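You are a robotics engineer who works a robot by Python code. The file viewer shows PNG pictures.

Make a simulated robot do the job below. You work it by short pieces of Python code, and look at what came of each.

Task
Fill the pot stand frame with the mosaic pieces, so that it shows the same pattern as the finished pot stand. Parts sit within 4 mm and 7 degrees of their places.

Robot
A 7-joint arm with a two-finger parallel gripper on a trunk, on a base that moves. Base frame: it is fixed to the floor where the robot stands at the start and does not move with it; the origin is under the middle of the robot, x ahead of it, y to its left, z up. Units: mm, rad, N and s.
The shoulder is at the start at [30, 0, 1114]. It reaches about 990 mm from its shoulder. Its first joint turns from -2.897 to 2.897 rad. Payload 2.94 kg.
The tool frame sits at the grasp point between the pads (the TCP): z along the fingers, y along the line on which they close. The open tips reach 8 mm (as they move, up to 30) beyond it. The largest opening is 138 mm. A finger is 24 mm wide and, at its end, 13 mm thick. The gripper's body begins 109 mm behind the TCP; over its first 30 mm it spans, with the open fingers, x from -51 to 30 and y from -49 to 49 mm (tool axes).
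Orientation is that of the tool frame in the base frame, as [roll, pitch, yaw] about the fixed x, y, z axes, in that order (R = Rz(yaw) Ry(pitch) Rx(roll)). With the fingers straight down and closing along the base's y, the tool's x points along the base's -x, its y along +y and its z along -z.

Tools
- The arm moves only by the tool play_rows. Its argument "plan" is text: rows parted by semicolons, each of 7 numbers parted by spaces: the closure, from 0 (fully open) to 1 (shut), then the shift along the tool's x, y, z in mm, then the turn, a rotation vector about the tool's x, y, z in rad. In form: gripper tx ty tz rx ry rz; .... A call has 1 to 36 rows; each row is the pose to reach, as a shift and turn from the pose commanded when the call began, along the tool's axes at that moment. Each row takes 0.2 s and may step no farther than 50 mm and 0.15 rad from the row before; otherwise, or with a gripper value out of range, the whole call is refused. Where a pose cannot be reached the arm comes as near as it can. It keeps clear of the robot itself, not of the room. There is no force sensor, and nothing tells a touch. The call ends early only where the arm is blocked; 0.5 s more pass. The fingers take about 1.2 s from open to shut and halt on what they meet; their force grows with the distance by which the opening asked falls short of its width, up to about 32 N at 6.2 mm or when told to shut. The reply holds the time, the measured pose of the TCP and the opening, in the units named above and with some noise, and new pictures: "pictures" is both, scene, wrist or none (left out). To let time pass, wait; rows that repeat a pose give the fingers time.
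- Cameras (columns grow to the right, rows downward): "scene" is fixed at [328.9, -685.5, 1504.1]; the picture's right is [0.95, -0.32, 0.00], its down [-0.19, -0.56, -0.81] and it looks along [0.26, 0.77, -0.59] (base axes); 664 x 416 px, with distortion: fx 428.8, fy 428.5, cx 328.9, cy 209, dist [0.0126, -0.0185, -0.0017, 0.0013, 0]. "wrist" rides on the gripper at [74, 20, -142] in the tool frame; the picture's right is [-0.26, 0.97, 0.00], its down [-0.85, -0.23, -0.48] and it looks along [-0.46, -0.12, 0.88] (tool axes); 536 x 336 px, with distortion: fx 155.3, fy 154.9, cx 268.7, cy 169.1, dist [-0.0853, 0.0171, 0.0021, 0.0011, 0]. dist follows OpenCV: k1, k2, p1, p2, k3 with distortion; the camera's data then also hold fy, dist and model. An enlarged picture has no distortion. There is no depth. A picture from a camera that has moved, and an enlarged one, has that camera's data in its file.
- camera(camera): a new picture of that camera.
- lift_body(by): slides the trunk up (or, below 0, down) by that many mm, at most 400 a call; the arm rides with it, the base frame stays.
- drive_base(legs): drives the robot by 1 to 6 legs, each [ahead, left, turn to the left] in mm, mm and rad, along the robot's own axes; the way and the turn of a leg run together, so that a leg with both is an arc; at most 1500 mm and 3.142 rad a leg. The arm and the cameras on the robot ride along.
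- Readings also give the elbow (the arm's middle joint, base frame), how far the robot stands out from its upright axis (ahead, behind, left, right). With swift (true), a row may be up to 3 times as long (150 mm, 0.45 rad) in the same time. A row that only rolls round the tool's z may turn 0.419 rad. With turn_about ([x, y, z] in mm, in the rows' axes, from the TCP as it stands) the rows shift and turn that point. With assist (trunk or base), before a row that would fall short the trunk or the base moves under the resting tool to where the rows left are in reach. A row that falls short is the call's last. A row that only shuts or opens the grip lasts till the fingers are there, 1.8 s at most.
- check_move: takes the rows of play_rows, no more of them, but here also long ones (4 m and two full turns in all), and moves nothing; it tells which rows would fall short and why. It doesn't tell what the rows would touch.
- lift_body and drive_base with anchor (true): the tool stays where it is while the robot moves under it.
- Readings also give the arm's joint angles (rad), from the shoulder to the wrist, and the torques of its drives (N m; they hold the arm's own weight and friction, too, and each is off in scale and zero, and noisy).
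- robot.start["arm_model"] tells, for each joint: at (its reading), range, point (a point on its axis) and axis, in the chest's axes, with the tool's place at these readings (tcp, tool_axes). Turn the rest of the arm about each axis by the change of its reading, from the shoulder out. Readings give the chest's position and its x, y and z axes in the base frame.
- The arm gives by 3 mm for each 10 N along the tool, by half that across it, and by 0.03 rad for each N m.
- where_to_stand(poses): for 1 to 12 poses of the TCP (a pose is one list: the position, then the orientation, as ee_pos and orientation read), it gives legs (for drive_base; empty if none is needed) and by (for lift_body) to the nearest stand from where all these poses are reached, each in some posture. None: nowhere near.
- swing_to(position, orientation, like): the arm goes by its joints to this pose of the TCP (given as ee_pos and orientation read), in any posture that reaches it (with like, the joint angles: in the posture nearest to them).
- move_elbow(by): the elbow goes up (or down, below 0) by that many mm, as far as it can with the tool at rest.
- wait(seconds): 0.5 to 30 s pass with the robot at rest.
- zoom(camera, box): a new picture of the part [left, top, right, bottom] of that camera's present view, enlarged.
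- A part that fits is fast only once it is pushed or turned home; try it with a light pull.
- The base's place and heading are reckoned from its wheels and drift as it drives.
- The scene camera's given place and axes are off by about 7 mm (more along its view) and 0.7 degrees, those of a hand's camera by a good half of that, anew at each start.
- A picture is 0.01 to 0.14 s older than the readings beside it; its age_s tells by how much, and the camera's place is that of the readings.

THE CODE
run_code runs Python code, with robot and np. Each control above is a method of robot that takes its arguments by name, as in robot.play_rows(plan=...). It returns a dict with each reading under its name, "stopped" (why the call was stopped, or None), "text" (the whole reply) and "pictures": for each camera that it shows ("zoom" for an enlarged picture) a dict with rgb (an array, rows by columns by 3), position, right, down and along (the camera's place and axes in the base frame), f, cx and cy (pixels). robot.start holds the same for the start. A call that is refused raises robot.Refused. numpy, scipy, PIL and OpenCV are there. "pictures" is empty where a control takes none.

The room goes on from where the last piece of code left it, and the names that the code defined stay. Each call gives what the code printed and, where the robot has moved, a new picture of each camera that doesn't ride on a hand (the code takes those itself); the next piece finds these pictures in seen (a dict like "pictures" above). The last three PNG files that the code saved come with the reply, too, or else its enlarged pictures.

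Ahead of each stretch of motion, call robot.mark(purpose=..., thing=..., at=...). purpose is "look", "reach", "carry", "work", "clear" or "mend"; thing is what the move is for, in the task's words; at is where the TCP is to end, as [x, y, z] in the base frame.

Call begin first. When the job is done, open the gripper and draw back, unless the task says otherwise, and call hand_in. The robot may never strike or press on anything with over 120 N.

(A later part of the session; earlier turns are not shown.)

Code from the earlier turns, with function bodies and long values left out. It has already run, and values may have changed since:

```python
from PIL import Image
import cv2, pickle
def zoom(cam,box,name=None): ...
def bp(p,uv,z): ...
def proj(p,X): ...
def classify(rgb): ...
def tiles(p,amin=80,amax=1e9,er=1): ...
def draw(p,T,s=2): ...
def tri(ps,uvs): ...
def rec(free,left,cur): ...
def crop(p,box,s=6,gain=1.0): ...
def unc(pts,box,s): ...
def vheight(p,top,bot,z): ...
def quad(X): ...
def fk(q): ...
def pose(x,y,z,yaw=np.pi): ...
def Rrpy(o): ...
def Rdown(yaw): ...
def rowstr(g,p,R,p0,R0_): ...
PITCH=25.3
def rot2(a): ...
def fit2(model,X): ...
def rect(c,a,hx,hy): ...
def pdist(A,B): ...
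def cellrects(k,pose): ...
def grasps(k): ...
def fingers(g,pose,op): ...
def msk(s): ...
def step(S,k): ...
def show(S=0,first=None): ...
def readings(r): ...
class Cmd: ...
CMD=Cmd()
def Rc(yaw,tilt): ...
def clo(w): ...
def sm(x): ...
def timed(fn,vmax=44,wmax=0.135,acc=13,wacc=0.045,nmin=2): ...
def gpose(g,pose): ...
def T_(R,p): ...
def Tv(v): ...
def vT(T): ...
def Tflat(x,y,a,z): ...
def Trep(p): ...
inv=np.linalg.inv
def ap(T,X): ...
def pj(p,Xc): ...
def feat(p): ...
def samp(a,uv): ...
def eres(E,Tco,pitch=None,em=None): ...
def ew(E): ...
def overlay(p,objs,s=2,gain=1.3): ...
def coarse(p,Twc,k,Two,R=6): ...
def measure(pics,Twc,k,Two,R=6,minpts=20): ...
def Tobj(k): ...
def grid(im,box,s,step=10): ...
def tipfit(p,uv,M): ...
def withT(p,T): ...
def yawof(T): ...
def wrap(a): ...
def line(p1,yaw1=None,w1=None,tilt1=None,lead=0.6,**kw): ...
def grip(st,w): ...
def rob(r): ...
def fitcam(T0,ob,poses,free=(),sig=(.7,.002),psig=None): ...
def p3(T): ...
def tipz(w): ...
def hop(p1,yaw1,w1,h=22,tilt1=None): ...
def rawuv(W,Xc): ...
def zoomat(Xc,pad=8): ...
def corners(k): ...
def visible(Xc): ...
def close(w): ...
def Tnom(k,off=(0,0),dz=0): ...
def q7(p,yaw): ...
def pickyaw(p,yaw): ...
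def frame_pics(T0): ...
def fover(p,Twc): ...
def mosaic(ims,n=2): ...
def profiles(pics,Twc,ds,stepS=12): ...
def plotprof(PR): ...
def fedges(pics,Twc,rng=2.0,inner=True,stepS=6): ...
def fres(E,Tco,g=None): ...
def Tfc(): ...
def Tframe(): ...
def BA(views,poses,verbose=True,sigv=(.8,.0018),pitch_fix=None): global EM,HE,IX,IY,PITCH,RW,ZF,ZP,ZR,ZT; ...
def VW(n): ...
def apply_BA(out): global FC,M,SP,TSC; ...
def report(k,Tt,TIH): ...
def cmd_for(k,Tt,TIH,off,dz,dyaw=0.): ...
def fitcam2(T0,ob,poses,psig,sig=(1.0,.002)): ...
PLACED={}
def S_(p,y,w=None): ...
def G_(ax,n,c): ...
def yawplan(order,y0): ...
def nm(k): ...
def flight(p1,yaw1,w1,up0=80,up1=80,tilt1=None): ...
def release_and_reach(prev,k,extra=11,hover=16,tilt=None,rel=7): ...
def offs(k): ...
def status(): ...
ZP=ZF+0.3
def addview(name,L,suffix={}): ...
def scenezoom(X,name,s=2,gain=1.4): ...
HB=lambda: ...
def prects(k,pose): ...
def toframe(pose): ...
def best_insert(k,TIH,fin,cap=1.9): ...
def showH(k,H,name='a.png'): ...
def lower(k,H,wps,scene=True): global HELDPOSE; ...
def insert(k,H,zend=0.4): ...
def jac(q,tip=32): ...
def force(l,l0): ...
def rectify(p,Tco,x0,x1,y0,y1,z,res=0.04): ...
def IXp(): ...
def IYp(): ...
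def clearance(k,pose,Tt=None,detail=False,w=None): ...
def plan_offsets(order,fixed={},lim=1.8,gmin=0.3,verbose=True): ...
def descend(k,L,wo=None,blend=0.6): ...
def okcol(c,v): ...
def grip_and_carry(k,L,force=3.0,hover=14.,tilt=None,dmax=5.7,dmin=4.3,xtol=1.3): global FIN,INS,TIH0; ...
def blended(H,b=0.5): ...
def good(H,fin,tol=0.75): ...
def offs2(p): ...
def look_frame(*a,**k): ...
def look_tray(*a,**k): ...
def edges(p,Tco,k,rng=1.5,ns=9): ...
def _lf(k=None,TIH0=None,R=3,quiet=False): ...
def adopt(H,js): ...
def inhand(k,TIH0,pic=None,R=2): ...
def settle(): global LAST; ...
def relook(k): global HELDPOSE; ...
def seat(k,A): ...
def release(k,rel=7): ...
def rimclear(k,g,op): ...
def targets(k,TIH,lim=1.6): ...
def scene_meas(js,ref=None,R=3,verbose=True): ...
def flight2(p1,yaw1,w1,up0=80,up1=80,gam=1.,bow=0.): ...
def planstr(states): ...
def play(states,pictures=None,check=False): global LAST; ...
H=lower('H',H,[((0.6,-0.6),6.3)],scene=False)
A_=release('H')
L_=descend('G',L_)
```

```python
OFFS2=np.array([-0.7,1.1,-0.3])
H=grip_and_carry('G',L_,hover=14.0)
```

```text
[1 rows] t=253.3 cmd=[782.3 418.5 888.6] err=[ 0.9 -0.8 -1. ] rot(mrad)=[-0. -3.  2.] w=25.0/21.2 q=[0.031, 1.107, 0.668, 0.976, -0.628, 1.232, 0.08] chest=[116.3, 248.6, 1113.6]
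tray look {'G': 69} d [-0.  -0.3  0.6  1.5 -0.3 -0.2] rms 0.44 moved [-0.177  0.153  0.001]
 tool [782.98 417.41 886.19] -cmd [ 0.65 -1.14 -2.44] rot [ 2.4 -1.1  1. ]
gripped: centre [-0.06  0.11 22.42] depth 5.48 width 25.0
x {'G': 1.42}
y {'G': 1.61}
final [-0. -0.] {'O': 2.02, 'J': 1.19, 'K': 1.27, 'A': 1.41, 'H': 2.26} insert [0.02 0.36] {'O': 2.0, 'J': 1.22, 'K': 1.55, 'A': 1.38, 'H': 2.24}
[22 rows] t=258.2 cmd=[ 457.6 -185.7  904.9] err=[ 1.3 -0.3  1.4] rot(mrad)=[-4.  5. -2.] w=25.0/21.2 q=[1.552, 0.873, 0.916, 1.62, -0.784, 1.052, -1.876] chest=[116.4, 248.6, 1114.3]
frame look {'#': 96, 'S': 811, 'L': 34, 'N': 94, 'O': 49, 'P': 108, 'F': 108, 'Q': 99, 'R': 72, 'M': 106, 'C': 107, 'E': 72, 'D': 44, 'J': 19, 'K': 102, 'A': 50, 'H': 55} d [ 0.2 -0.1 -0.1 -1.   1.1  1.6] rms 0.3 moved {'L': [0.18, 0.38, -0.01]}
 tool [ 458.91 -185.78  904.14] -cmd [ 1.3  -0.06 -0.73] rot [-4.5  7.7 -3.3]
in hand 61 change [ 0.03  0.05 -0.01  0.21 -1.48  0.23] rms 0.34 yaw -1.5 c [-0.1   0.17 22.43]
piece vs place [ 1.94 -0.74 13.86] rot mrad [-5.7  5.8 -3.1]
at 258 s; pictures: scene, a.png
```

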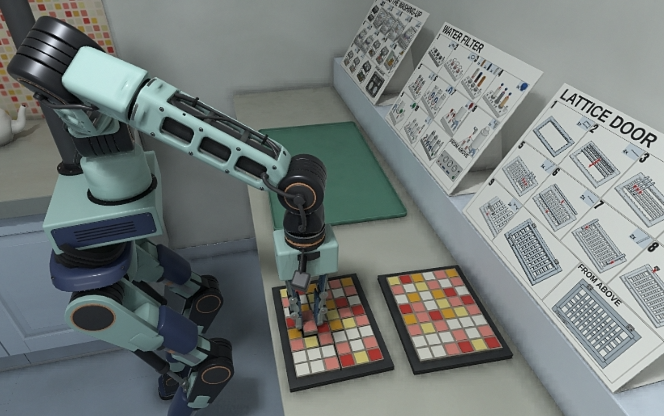

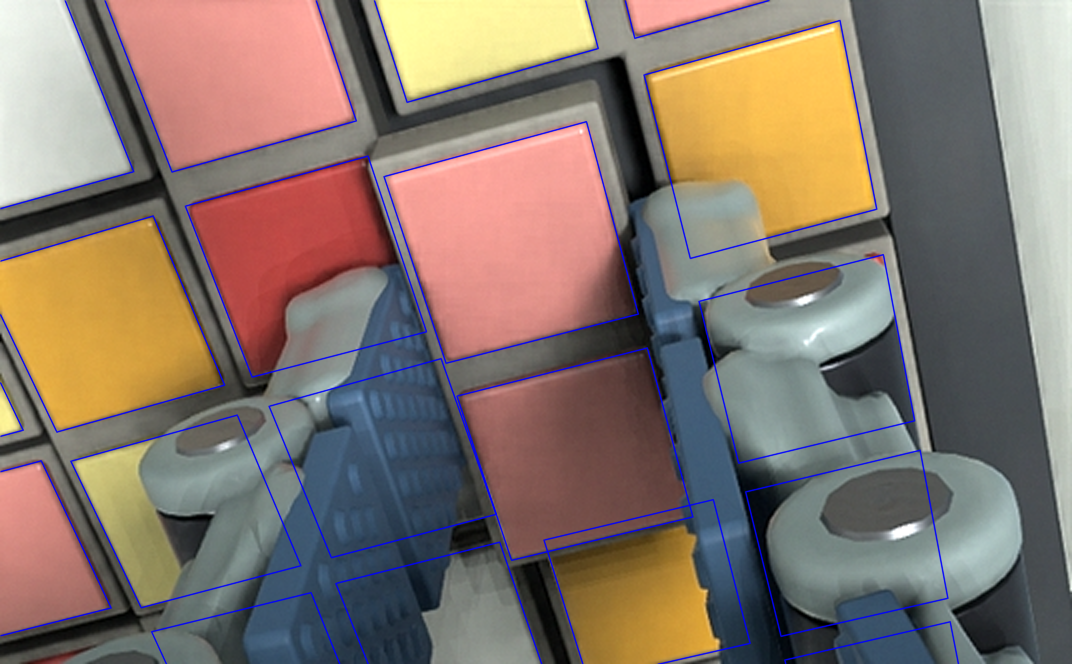

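```python
OFFS2=np.array([-0.1,1.0,-0.8])
H=lower('G',blended(H,0.6),[((0.15,0.35),11.2)],scene=False)
```

```text
[1 rows] t=258.7 cmd=[ 456.8 -185.1  902.6] err=[ 0.  -0.2  0.4] rot(mrad)=[6. 1. 4.] w=25.0/21.2 q=[1.555, 0.88, 0.918, 1.621, -0.78, 1.051, -1.888] chest=[116.4, 248.4, 1114.3]
frame look {'#': 94, 'S': 504, 'B': 20, 'L': 28, 'N': 94, 'O': 44, 'P': 108, 'F': 108, 'Q': 99, 'R': 72, 'M': 107, 'C': 106, 'E': 72, 'D': 42, 'K': 101, 'A': 55, 'H': 56} d [-0.1  0.2 -0.   0.1  0.6 -0.7] rms 0.3 moved {'L': [0.31, 0.33, 0.39]}
 tool [ 457.96 -184.51  901.17] -cmd [ 1.19  0.6  -1.39] rot [3.9 4.7 2.7]
in hand 62 change [ 0.04  0.05 -0.01  0.2  -1.41  0.28] rms 0.34 yaw -1.5 c [-0.1   0.16 22.43]
piece vs place [ 0.93  0.64 10.89] rot mrad [2.8 3.6 6.1]
asked [0.15 0.35] 11.2 got [ 0.93  0.64 10.58] gaps {'O': 1.24, 'J': 1.09, 'K': 1.83, 'A': 0.62, 'H': 1.19} torque [0.34, -15.89, 6.84, -5.34]
at 259 s; pictures: scene, a.png
```

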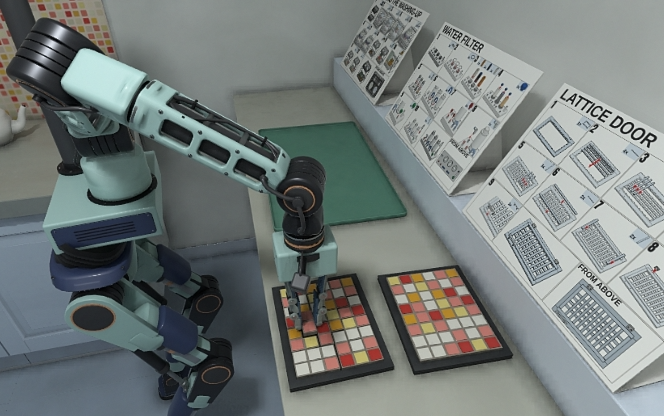

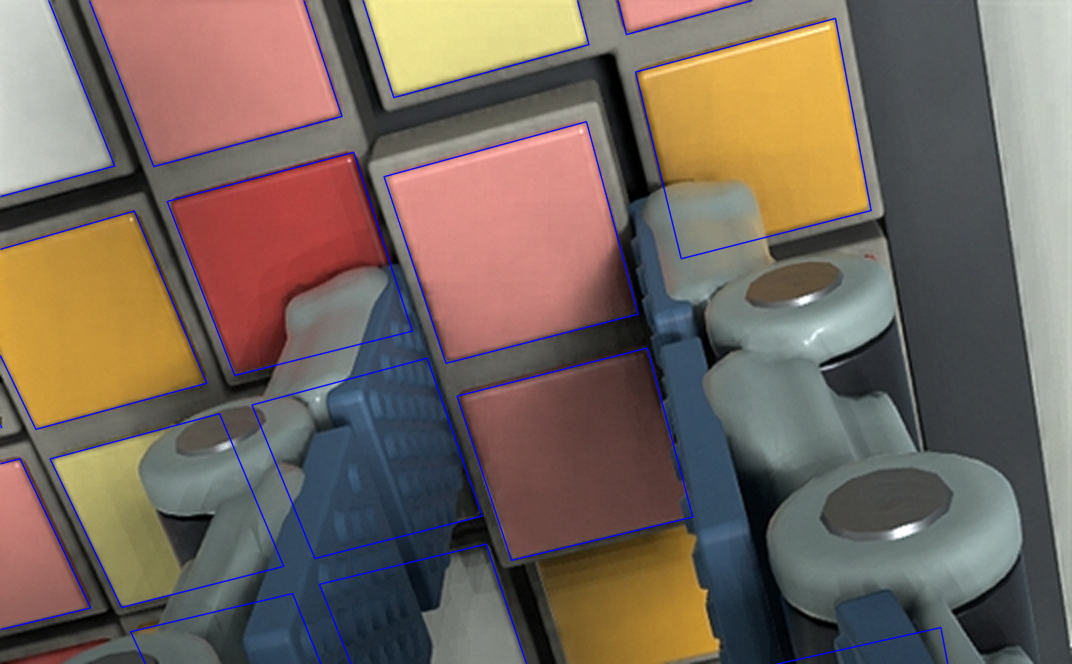

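```python
H=lower('G',H,[((0.5,0.55),8.7),((0.45,0.5),6.7)],scene=True);print({j:v.round(2) for j,v in H['mv'].items() if j in 'JHAK#'})
```

```text
[2 rows] t=259.5 cmd=[ 456.3 -185.2  898.7] err=[0.9 0.  0.5] rot(mrad)=[ 4.  1. -1.] w=25.0/21.2 q=[1.552, 0.883, 0.911, 1.623, -0.784, 1.044, -1.878] chest=[116.4, 248.6, 1114.3]
frame look {'#': 96, 'S': 506, 'I': 20, 'L': 35, 'N': 96, 'O': 50, 'P': 108, 'F': 108, 'Q': 99, 'R': 71, 'M': 107, 'C': 106, 'E': 72, 'D': 48, 'J': 17, 'K': 100, 'A': 52, 'H': 61} d [-0.5  1.1  0.2 -2.1 -0.2  1.7] rms 0.31 moved {}
 tool [ 458.08 -184.67  897.3 ] -cmd [ 1.8   0.54 -1.37] rot [4.5 4.6 0.1]
in hand 62 change [ 0.04  0.04 -0.01  0.21 -1.48  0.09] rms 0.35 yaw -1.3 c [-0.1   0.16 22.43]
piece vs place [1.07 0.51 7.02] rot mrad [ 3.4  3.6 -2.8]
asked [0.45 0.5 ] 6.7 got [1.07 0.51 6.72] gaps {'O': 0.89, 'J': 1.32, 'K': 1.79, 'A': 0.27, 'H': 1.27} torque [-0.06, -16.25, 6.5, -4.89]
{'#': array([-0.07, -0.05, -0.16]), 'J': array([-0.03, -0.06,  0.07]), 'K': array([-0.1 , -0.07,  1.22]), 'A': array([ 0.07,  0.  , -0.83]), 'H': array([-0.06, -0.03, -0.14])}
at 260 s; pictures: scene, a.png, b.png
```

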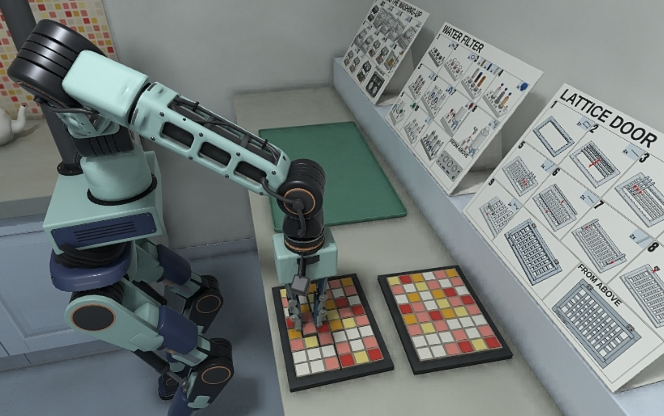

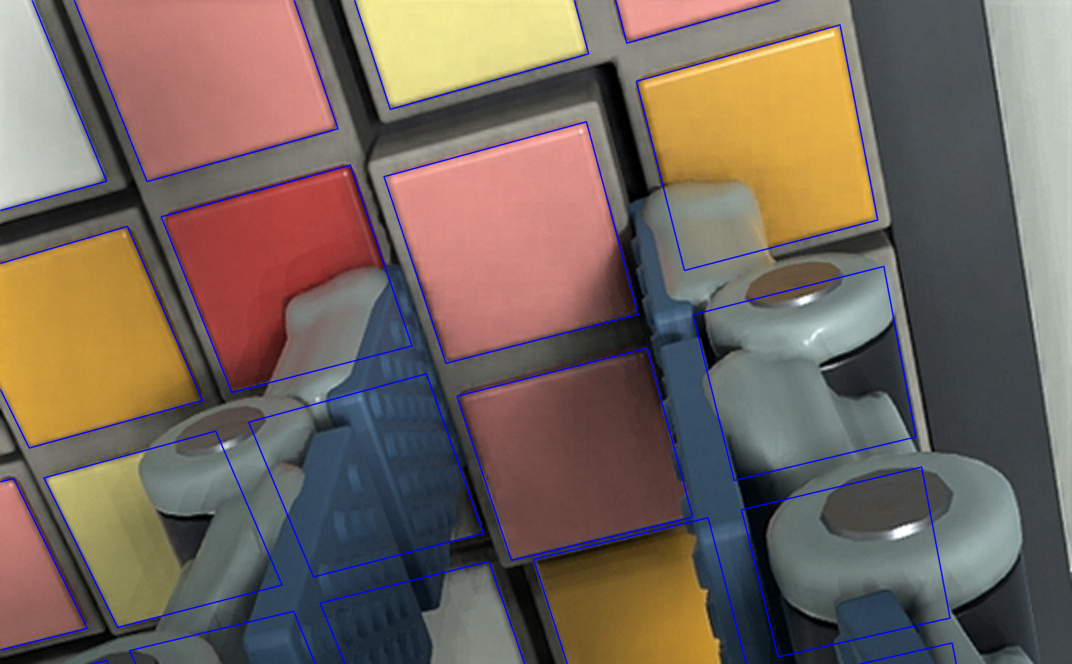

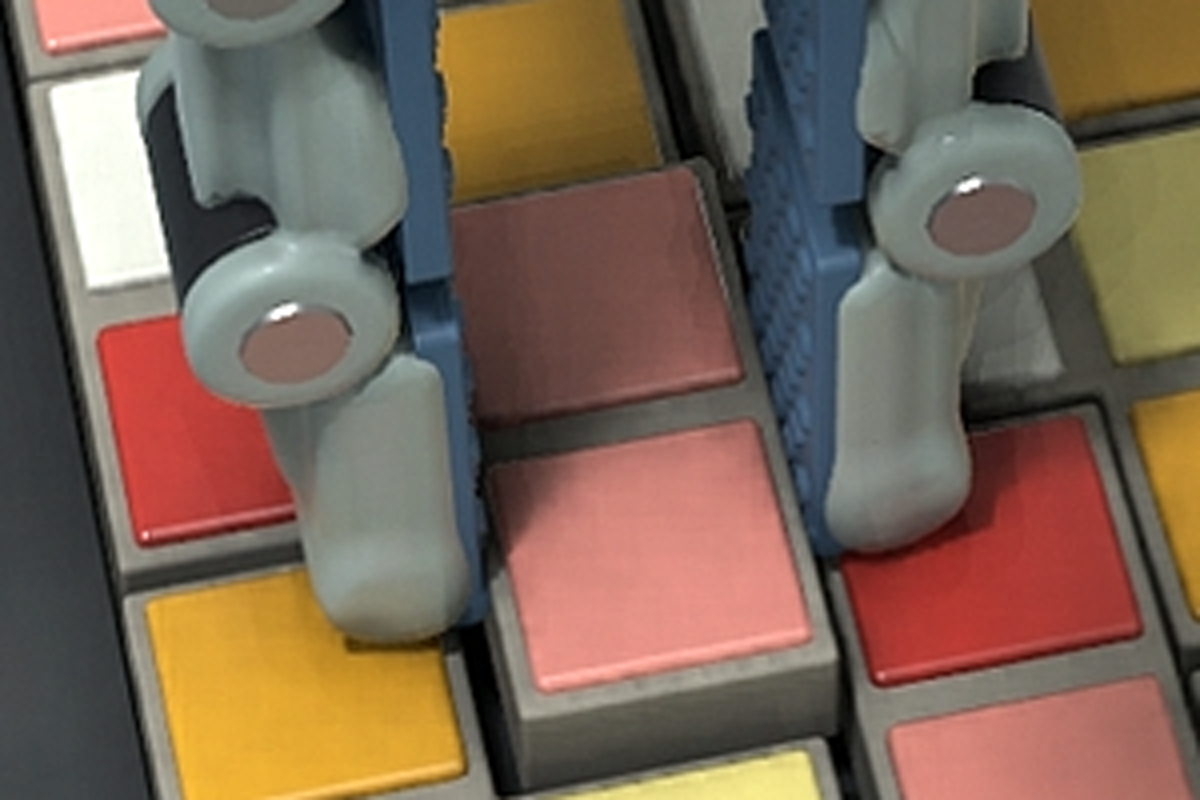

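```python
A_=release('G')
```

```text
[1 rows] t=260.1 cmd=[ 456.3 -185.2  898.7] err=[ 1.7 -0.6  0.3] rot(mrad)=[ 4.  1. -1.] w=30.8/31.2 q=[1.553, 0.885, 0.911, 1.62, -0.784, 1.045, -1.881] chest=[116.4, 248.6, 1114.3]
frame look {'#': 91, 'S': 501, 'L': 52, 'N': 93, 'O': 58, 'P': 108, 'F': 108, 'Q': 99, 'R': 71, 'M': 108, 'C': 104, 'E': 71, 'D': 63, 'J': 37, 'K': 98, 'A': 60, 'H': 61, 'G': 72} d [-0.8  1.1  0.8 -0.9  1.1  0.7] rms 0.3 moved {'L': [0.11, 0.32, -2.38], 'G': [-0.06, -0.44, -0.94]}
 tool [ 457.74 -185.58  897.28] -cmd [ 1.46 -0.37 -1.39] rot [4.3 4.6 0.1]
released G shift [-0.07 -0.44 -0.94] seat [-0.1   0.03  0.26 -0.45 -1.53 -0.02]
placed {'B': [-0.21, 0.58, -0.05], 'I': [-0.09, 0.62, -0.09], 'L': [0.39, -0.31, -0.07], 'N': [0.35, -0.54, 0.1], 'O': [0.94, -0.32, 0.19], 'P': [-0.59, -0.54, -0.52], 'F': [-0.58, 0.0, -0.66], 'Q': [0.95, -0.58, 0.08], 'R': [1.13, -1.2, -0.24], 'M': [0.71, -0.67, 0.26], 'C': [-0.01, -0.29, 0.05], 'E': [0.65, 0.45, -0.14], 'D': [0.19, 0.56, -0.08], 'J': [-0.16, 0.97, -0.33], 'K': [-0.58, -0.26, -0.1], 'A': [0.68, 0.09, 0.76], 'H': [1.26, 0.12, -0.2], 'G': [1.04, 0.07, -0.22]}
at 260 s; pictures: scene, a.png, b.png
```

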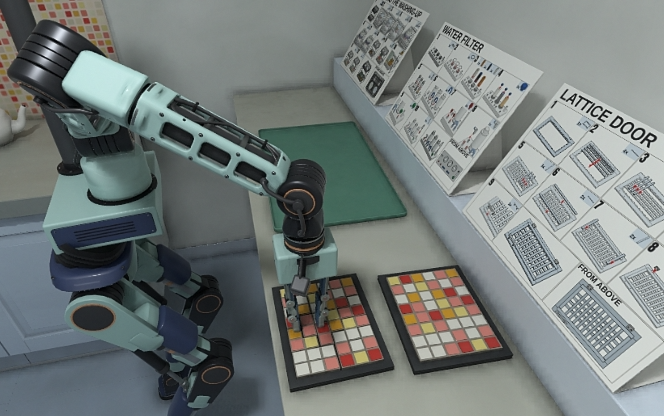

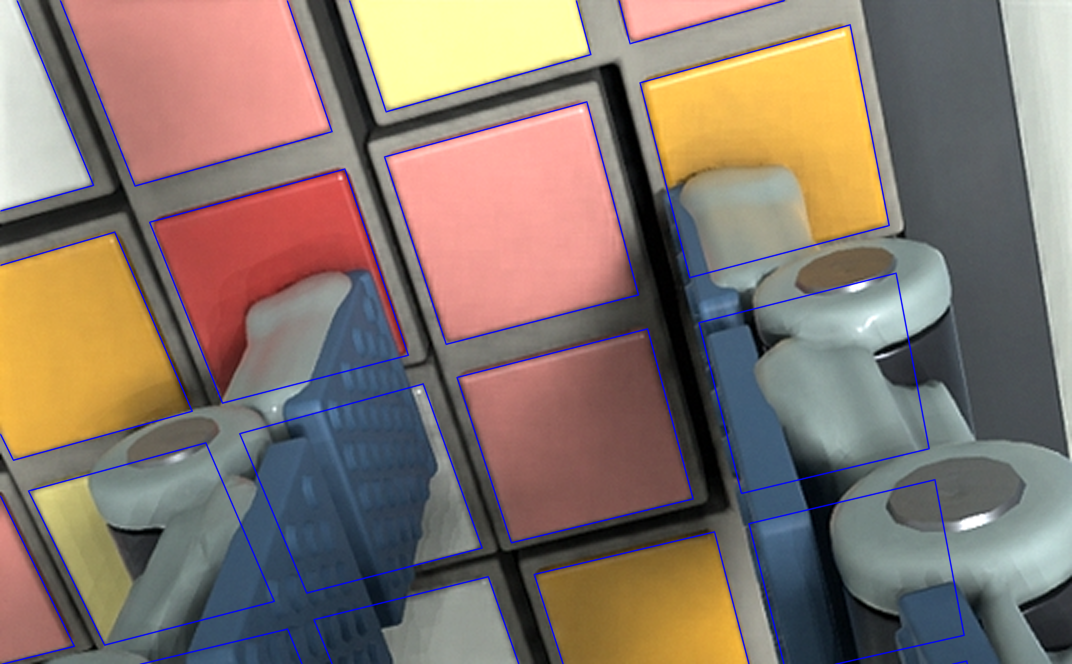

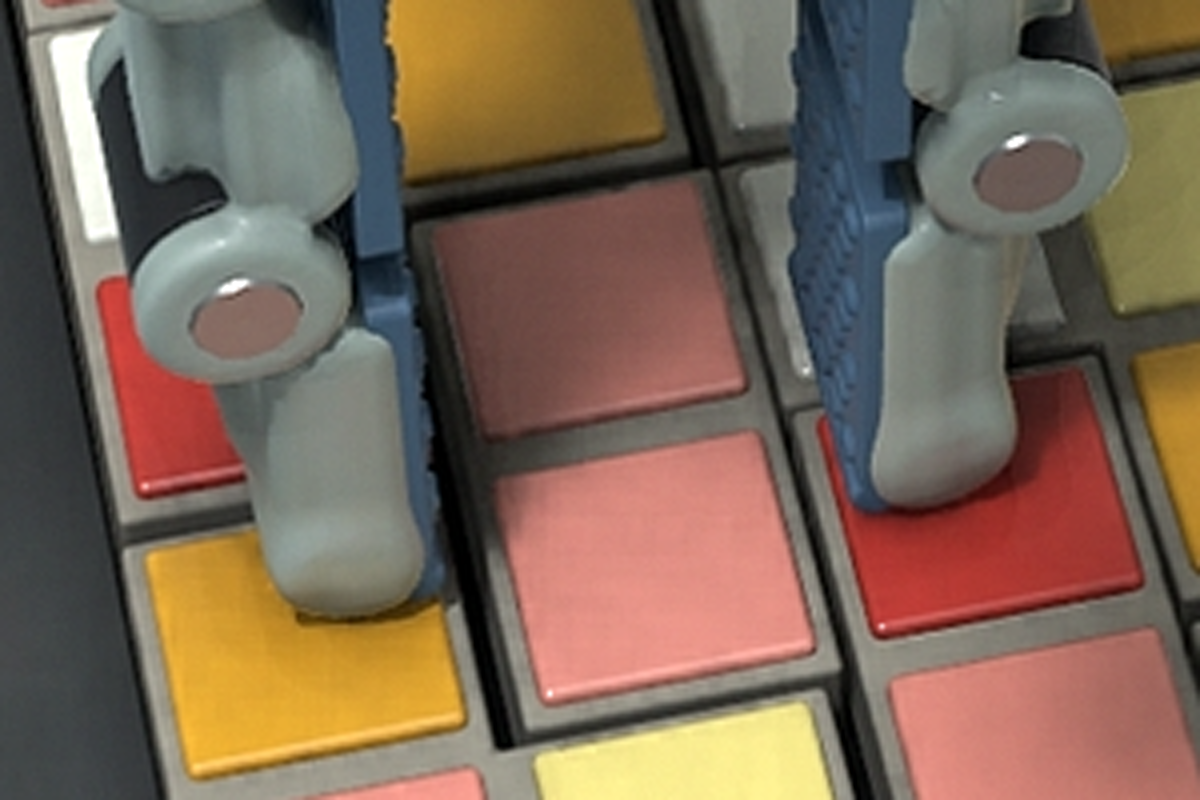

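```python
p0=CMD.p.copy();pe=np.array([420.,20.,1060.]);y0=CMD.yaw;w0=CMD.w
def fn(s):
    P=(1-s)**2*p0+2*s*(1-s)*np.r_[p0[:2],pe[2]]+s*s*pe
    return (P,y0,CMD.tilt.copy(),w0+(138-w0)*sm(np.clip((s-0.1)/0.7,0,1)))
st=timed(fn);ck=play(st,check=True);print(ck,[ (s[0].round(0).tolist(),round(s[3]),round(clo(s[3]),3)) for s in st])
if 'every row' in ck and all(0<=round(clo(s[3]),4)<=1 for s in st):
    robot.mark(purpose='clear',thing='pot stand frame',at=pe.tolist());play(st)
```

```text
every row is in reach [([456.0, -185.0, 905.0], 31, 0.774), ([456.0, -184.0, 924.0], 31, 0.774), ([455.0, -177.0, 956.0], 37, 0.734), ([452.0, -159.0, 994.0], 65, 0.533), ([446.0, -128.0, 1024.0], 102, 0.258), ([439.0, -89.0, 1044.0], 130, 0.057), ([433.0, -51.0, 1054.0], 138, 0.0), ([427.0, -20.0, 1058.0], 138, 0.0), ([423.0, 2.0, 1060.0], 138, 0.0), ([421.0, 16.0, 1060.0], 138, 0.0), ([420.0, 20.0, 1060.0], 138, 0.0)]
[11 rows] t=262.7 cmd=[ 420.   20. 1060.] err=[-0.5 -1.2  0.4] rot(mrad)=[-2. -3.  1.] w=138.1/138.0 q=[2.203, 0.208, 1.635, 2.082, -0.236, 1.082, -1.934] chest=[115.4, 248.9, 1114.3]
at 263 s; pictures: scene
```

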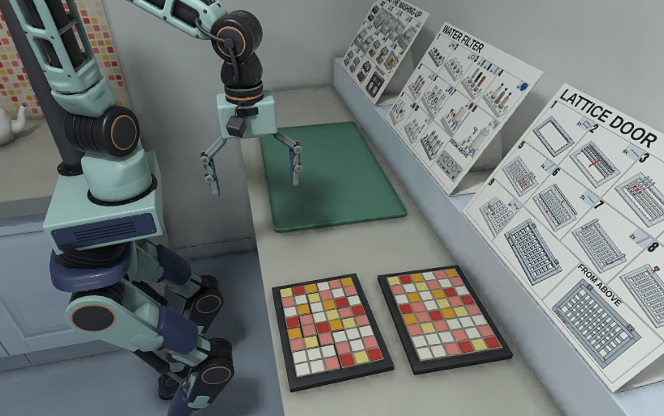

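```python
Sm=scene_meas(list('AHGKJRPO'),ref='MQNFLBIEDC',verbose=False)
res={}
for j in PLACED:
    old=PLACED[j];PLACED[j]=p3(Sm['fr'][j]);res[j]=(offs(j).round(2).tolist(),seat(j,Sm)[2:5].tolist(),len(Sm['ob'][j]));PLACED[j]=old
for j,v in res.items(): print(j,nm(j),v)
print('worst mm',max(np.hypot(*v[0][:2]) for v in res.values()),'worst deg',max(abs(v[0][2]) for v in res.values()))
Za=zoom('scene',[255,262,410,398]);Zb=zoom('scene',[365,252,520,385])
def rect_view(p,Tw,T):
    s=4;xs=np.arange(-30,5*PITCH+30,1/s);ys=np.arange(7*PITCH+30,-30,-1/s);X,Y=np.meshgrid(xs,ys)
    uv=pj(p,ap(inv(T)@Tw,np.c_[X.ravel(),Y.ravel(),np.zeros(X.size)])).reshape(*X.shape,2).astype(np.float32)
    return cv2.remap(p['rgb'],uv[...,0],uv[...,1],cv2.INTER_CUBIC)
Tf=Tframe().copy();Tf[2,3]=ZP
a=rect_view(Za,Tf,Sm['T']);b=rect_view(Zb,Tobj('S'),Sm['T'])
Image.fromarray(np.clip(np.hstack([a,b])*1.3,0,255).astype(np.uint8)).save('a.png')
def col(im,i,j):
    u=int((i*PITCH+30)*4);v=int((7*PITCH+30-j*PITCH)*4);return np.median(im[v-20:v+20,u-20:u+20].reshape(-1,3),0)
ca=np.array([[col(a,i,j) for i in range(6)] for j in range(8)]);cb=np.array([[col(b,i,j) for i in range(6)] for j in range(8)])
na=ca/ca.sum(-1,keepdims=True);nb=cb/cb.sum(-1,keepdims=True)
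print('max chroma diff per tile',np.abs(na-nb).max(-1).round(3)[::-1])
Image.fromarray(np.clip(cv2.resize(zoom('scene',[255,235,525,404])['rgb'],None,fx=2,fy=2,interpolation=cv2.INTER_CUBIC)*1.25,0,255).astype(np.uint8)).save('b.png')
Image.fromarray(np.clip(cv2.resize(robot.camera(camera='wrist')['pictures']['wrist']['rgb'],None,fx=2,fy=2,interpolation=cv2.INTER_CUBIC)*1.2,0,255).astype(np.uint8)).save('c.png')
```

```text
B pink-orange mosaic piece ([-0.18, 0.6, -0.07], [0.09, 0.01, 1.51], 72)
I pink-white-red mosaic piece ([-0.19, 0.48, -0.14], [-0.45, 0.35, -0.03], 107)
L orange-pink-white mosaic piece ([0.4, -0.01, -0.06], [-1.19, -0.5, -2.14], 108)
N white-pink-red mosaic piece ([0.45, -0.62, 0.01], [1.54, -0.1, -3.45], 106)
O white-yellow mosaic piece ([0.82, -0.37, 0.17], [-1.04, -1.47, -1.32], 72)
P white-white-white mosaic piece ([-0.64, -0.46, -0.49], [-0.41, -1.69, 0.77], 99)
F pink-white-white mosaic piece ([-0.58, 0.09, -0.47], [-0.16, -9.57, 1.81], 108)
Q red-yellow-white mosaic piece ([0.96, -0.64, 0.02], [0.39, 0.92, 2.53], 107)
R white-pink mosaic piece ([1.2, -1.02, -0.11], [-0.33, -1.23, -3.58], 67)
M pink-yellow-white mosaic piece ([0.62, -0.69, 0.25], [-0.25, -1.57, 1.2], 108)
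C pink-red-white mosaic piece ([0.09, -0.33, 0.31], [0.27, 2.64, 3.59], 108)
E red-orange mosaic piece ([0.61, 0.4, -0.11], [-0.37, 1.08, -2.02], 72)
D yellow-pink-white mosaic piece ([0.19, 0.65, -0.01], [-1.05, 3.28, 2.18], 106)
J red-white-orange mosaic piece ([-0.15, 0.94, -0.32], [0.67, 3.42, -0.46], 108)
K orange-pink-yellow mosaic piece ([-0.64, -0.25, 0.0], [0.36, 2.91, 0.09], 108)
A orange-yellow-white mosaic piece ([0.8, 0.29, 0.74], [-0.0, 1.82, 1.27], 108)
H pink-red mosaic piece ([1.26, 0.14, -0.17], [1.12, -1.39, 3.77], 72)
G pink-pink mosaic piece ([1.08, 0.06, -0.19], [1.32, 0.07, 2.7], 72)
worst mm 1.5749285698088025 worst deg 0.74
max chroma diff per tile [[0.001 0.015 0.017 0.002 0.005 0.029]
 [0.002 0.001 0.003 0.004 0.002 0.007]
 [0.001 0.01  0.001 0.021 0.034 0.003]
 [0.012 0.003 0.    0.005 0.005 0.038]
 [0.009 0.001 0.028 0.021 0.006 0.006]
 [0.003 0.001 0.004 0.001 0.002 0.002]
 [0.001 0.001 0.001 0.005 0.003 0.006]
 [0.001 0.001 0.003 0.033 0.005 0.03 ]]
at 263 s; pictures: a.png, b.png, c.png
```

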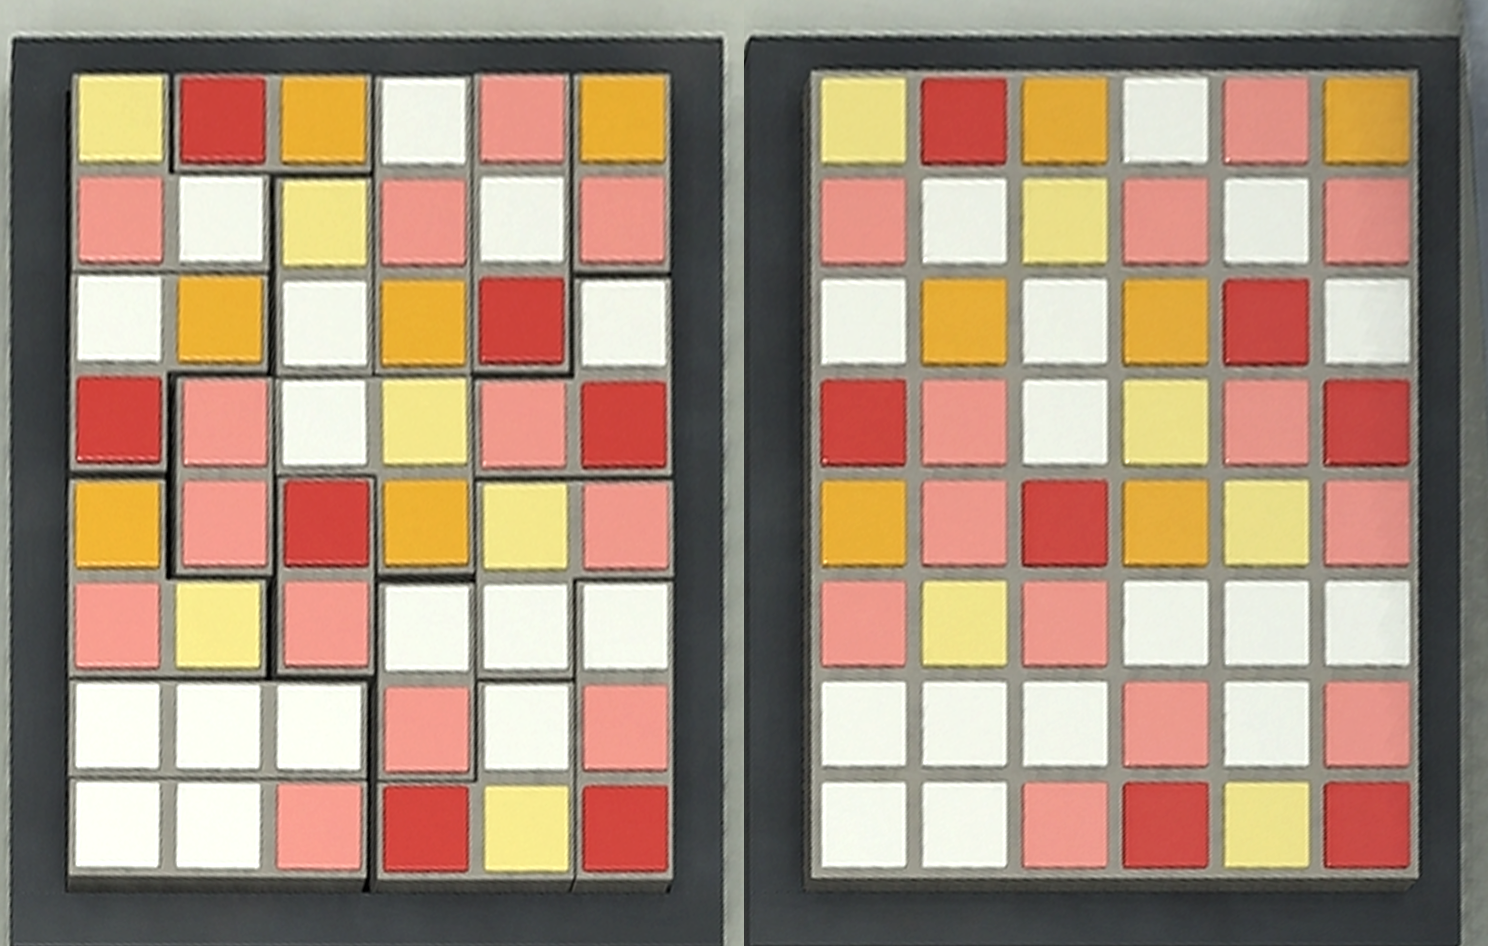

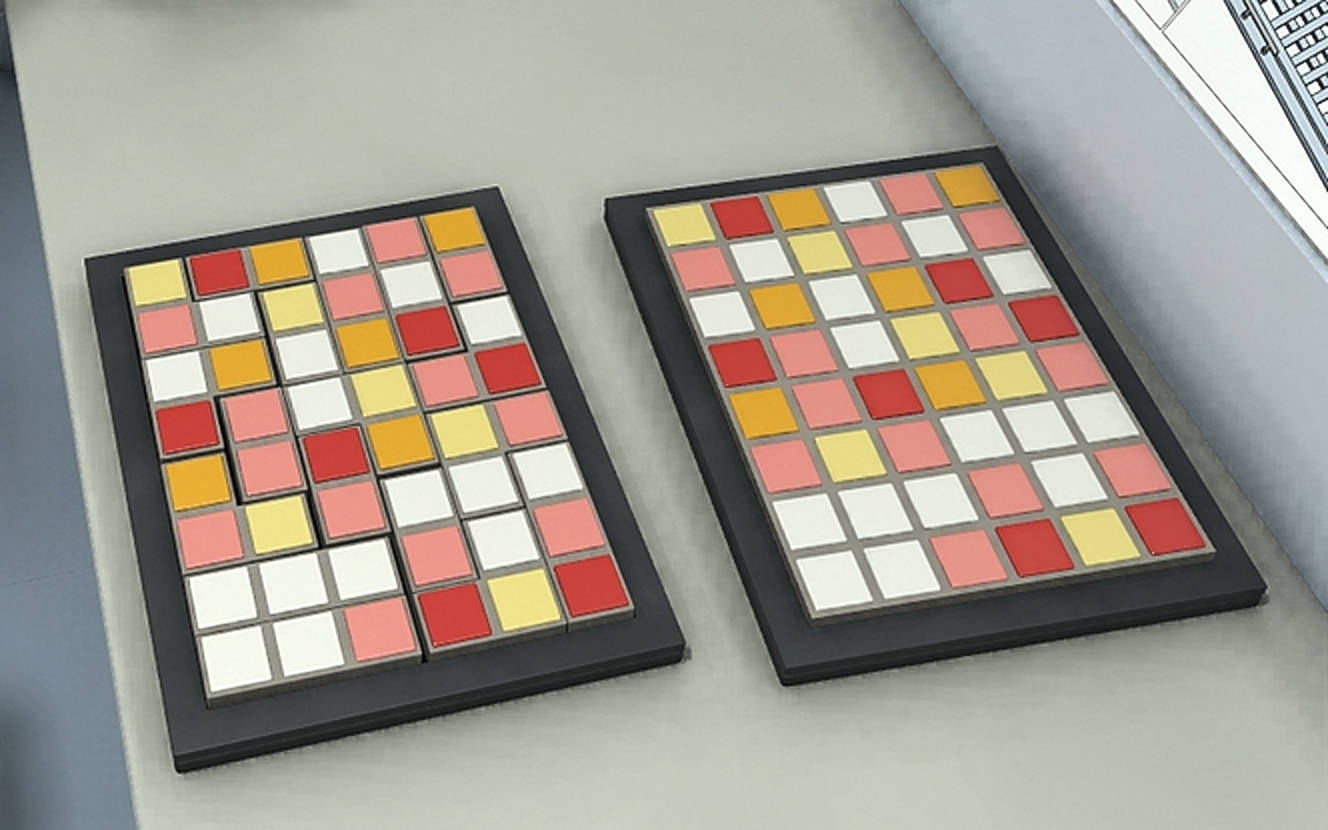

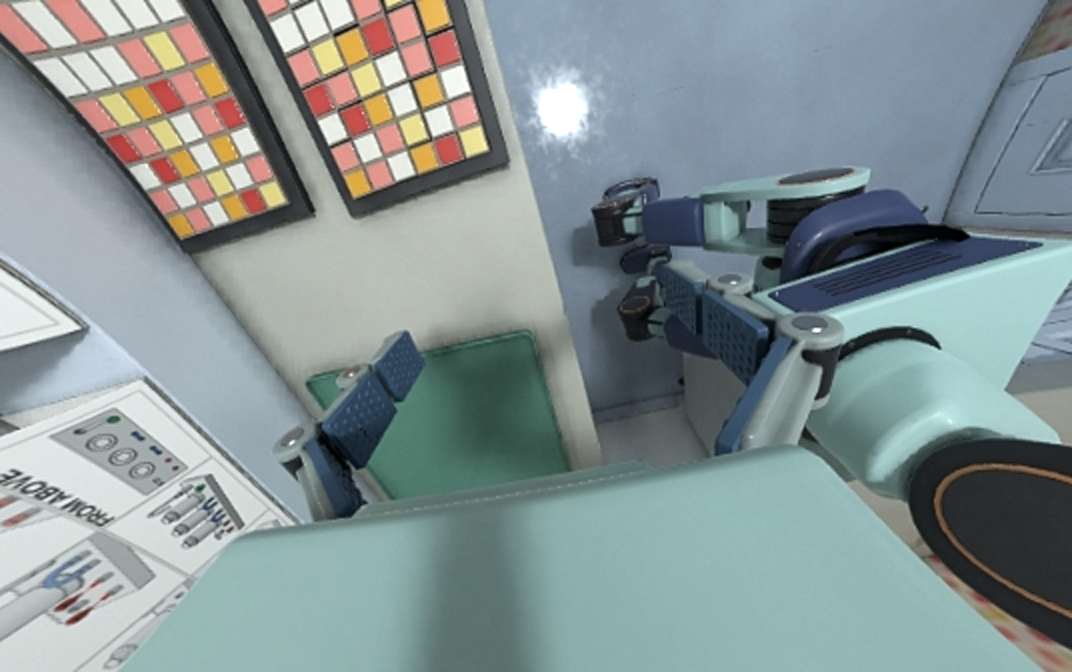

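Request:
hand_in()

```text
Handed in.
```

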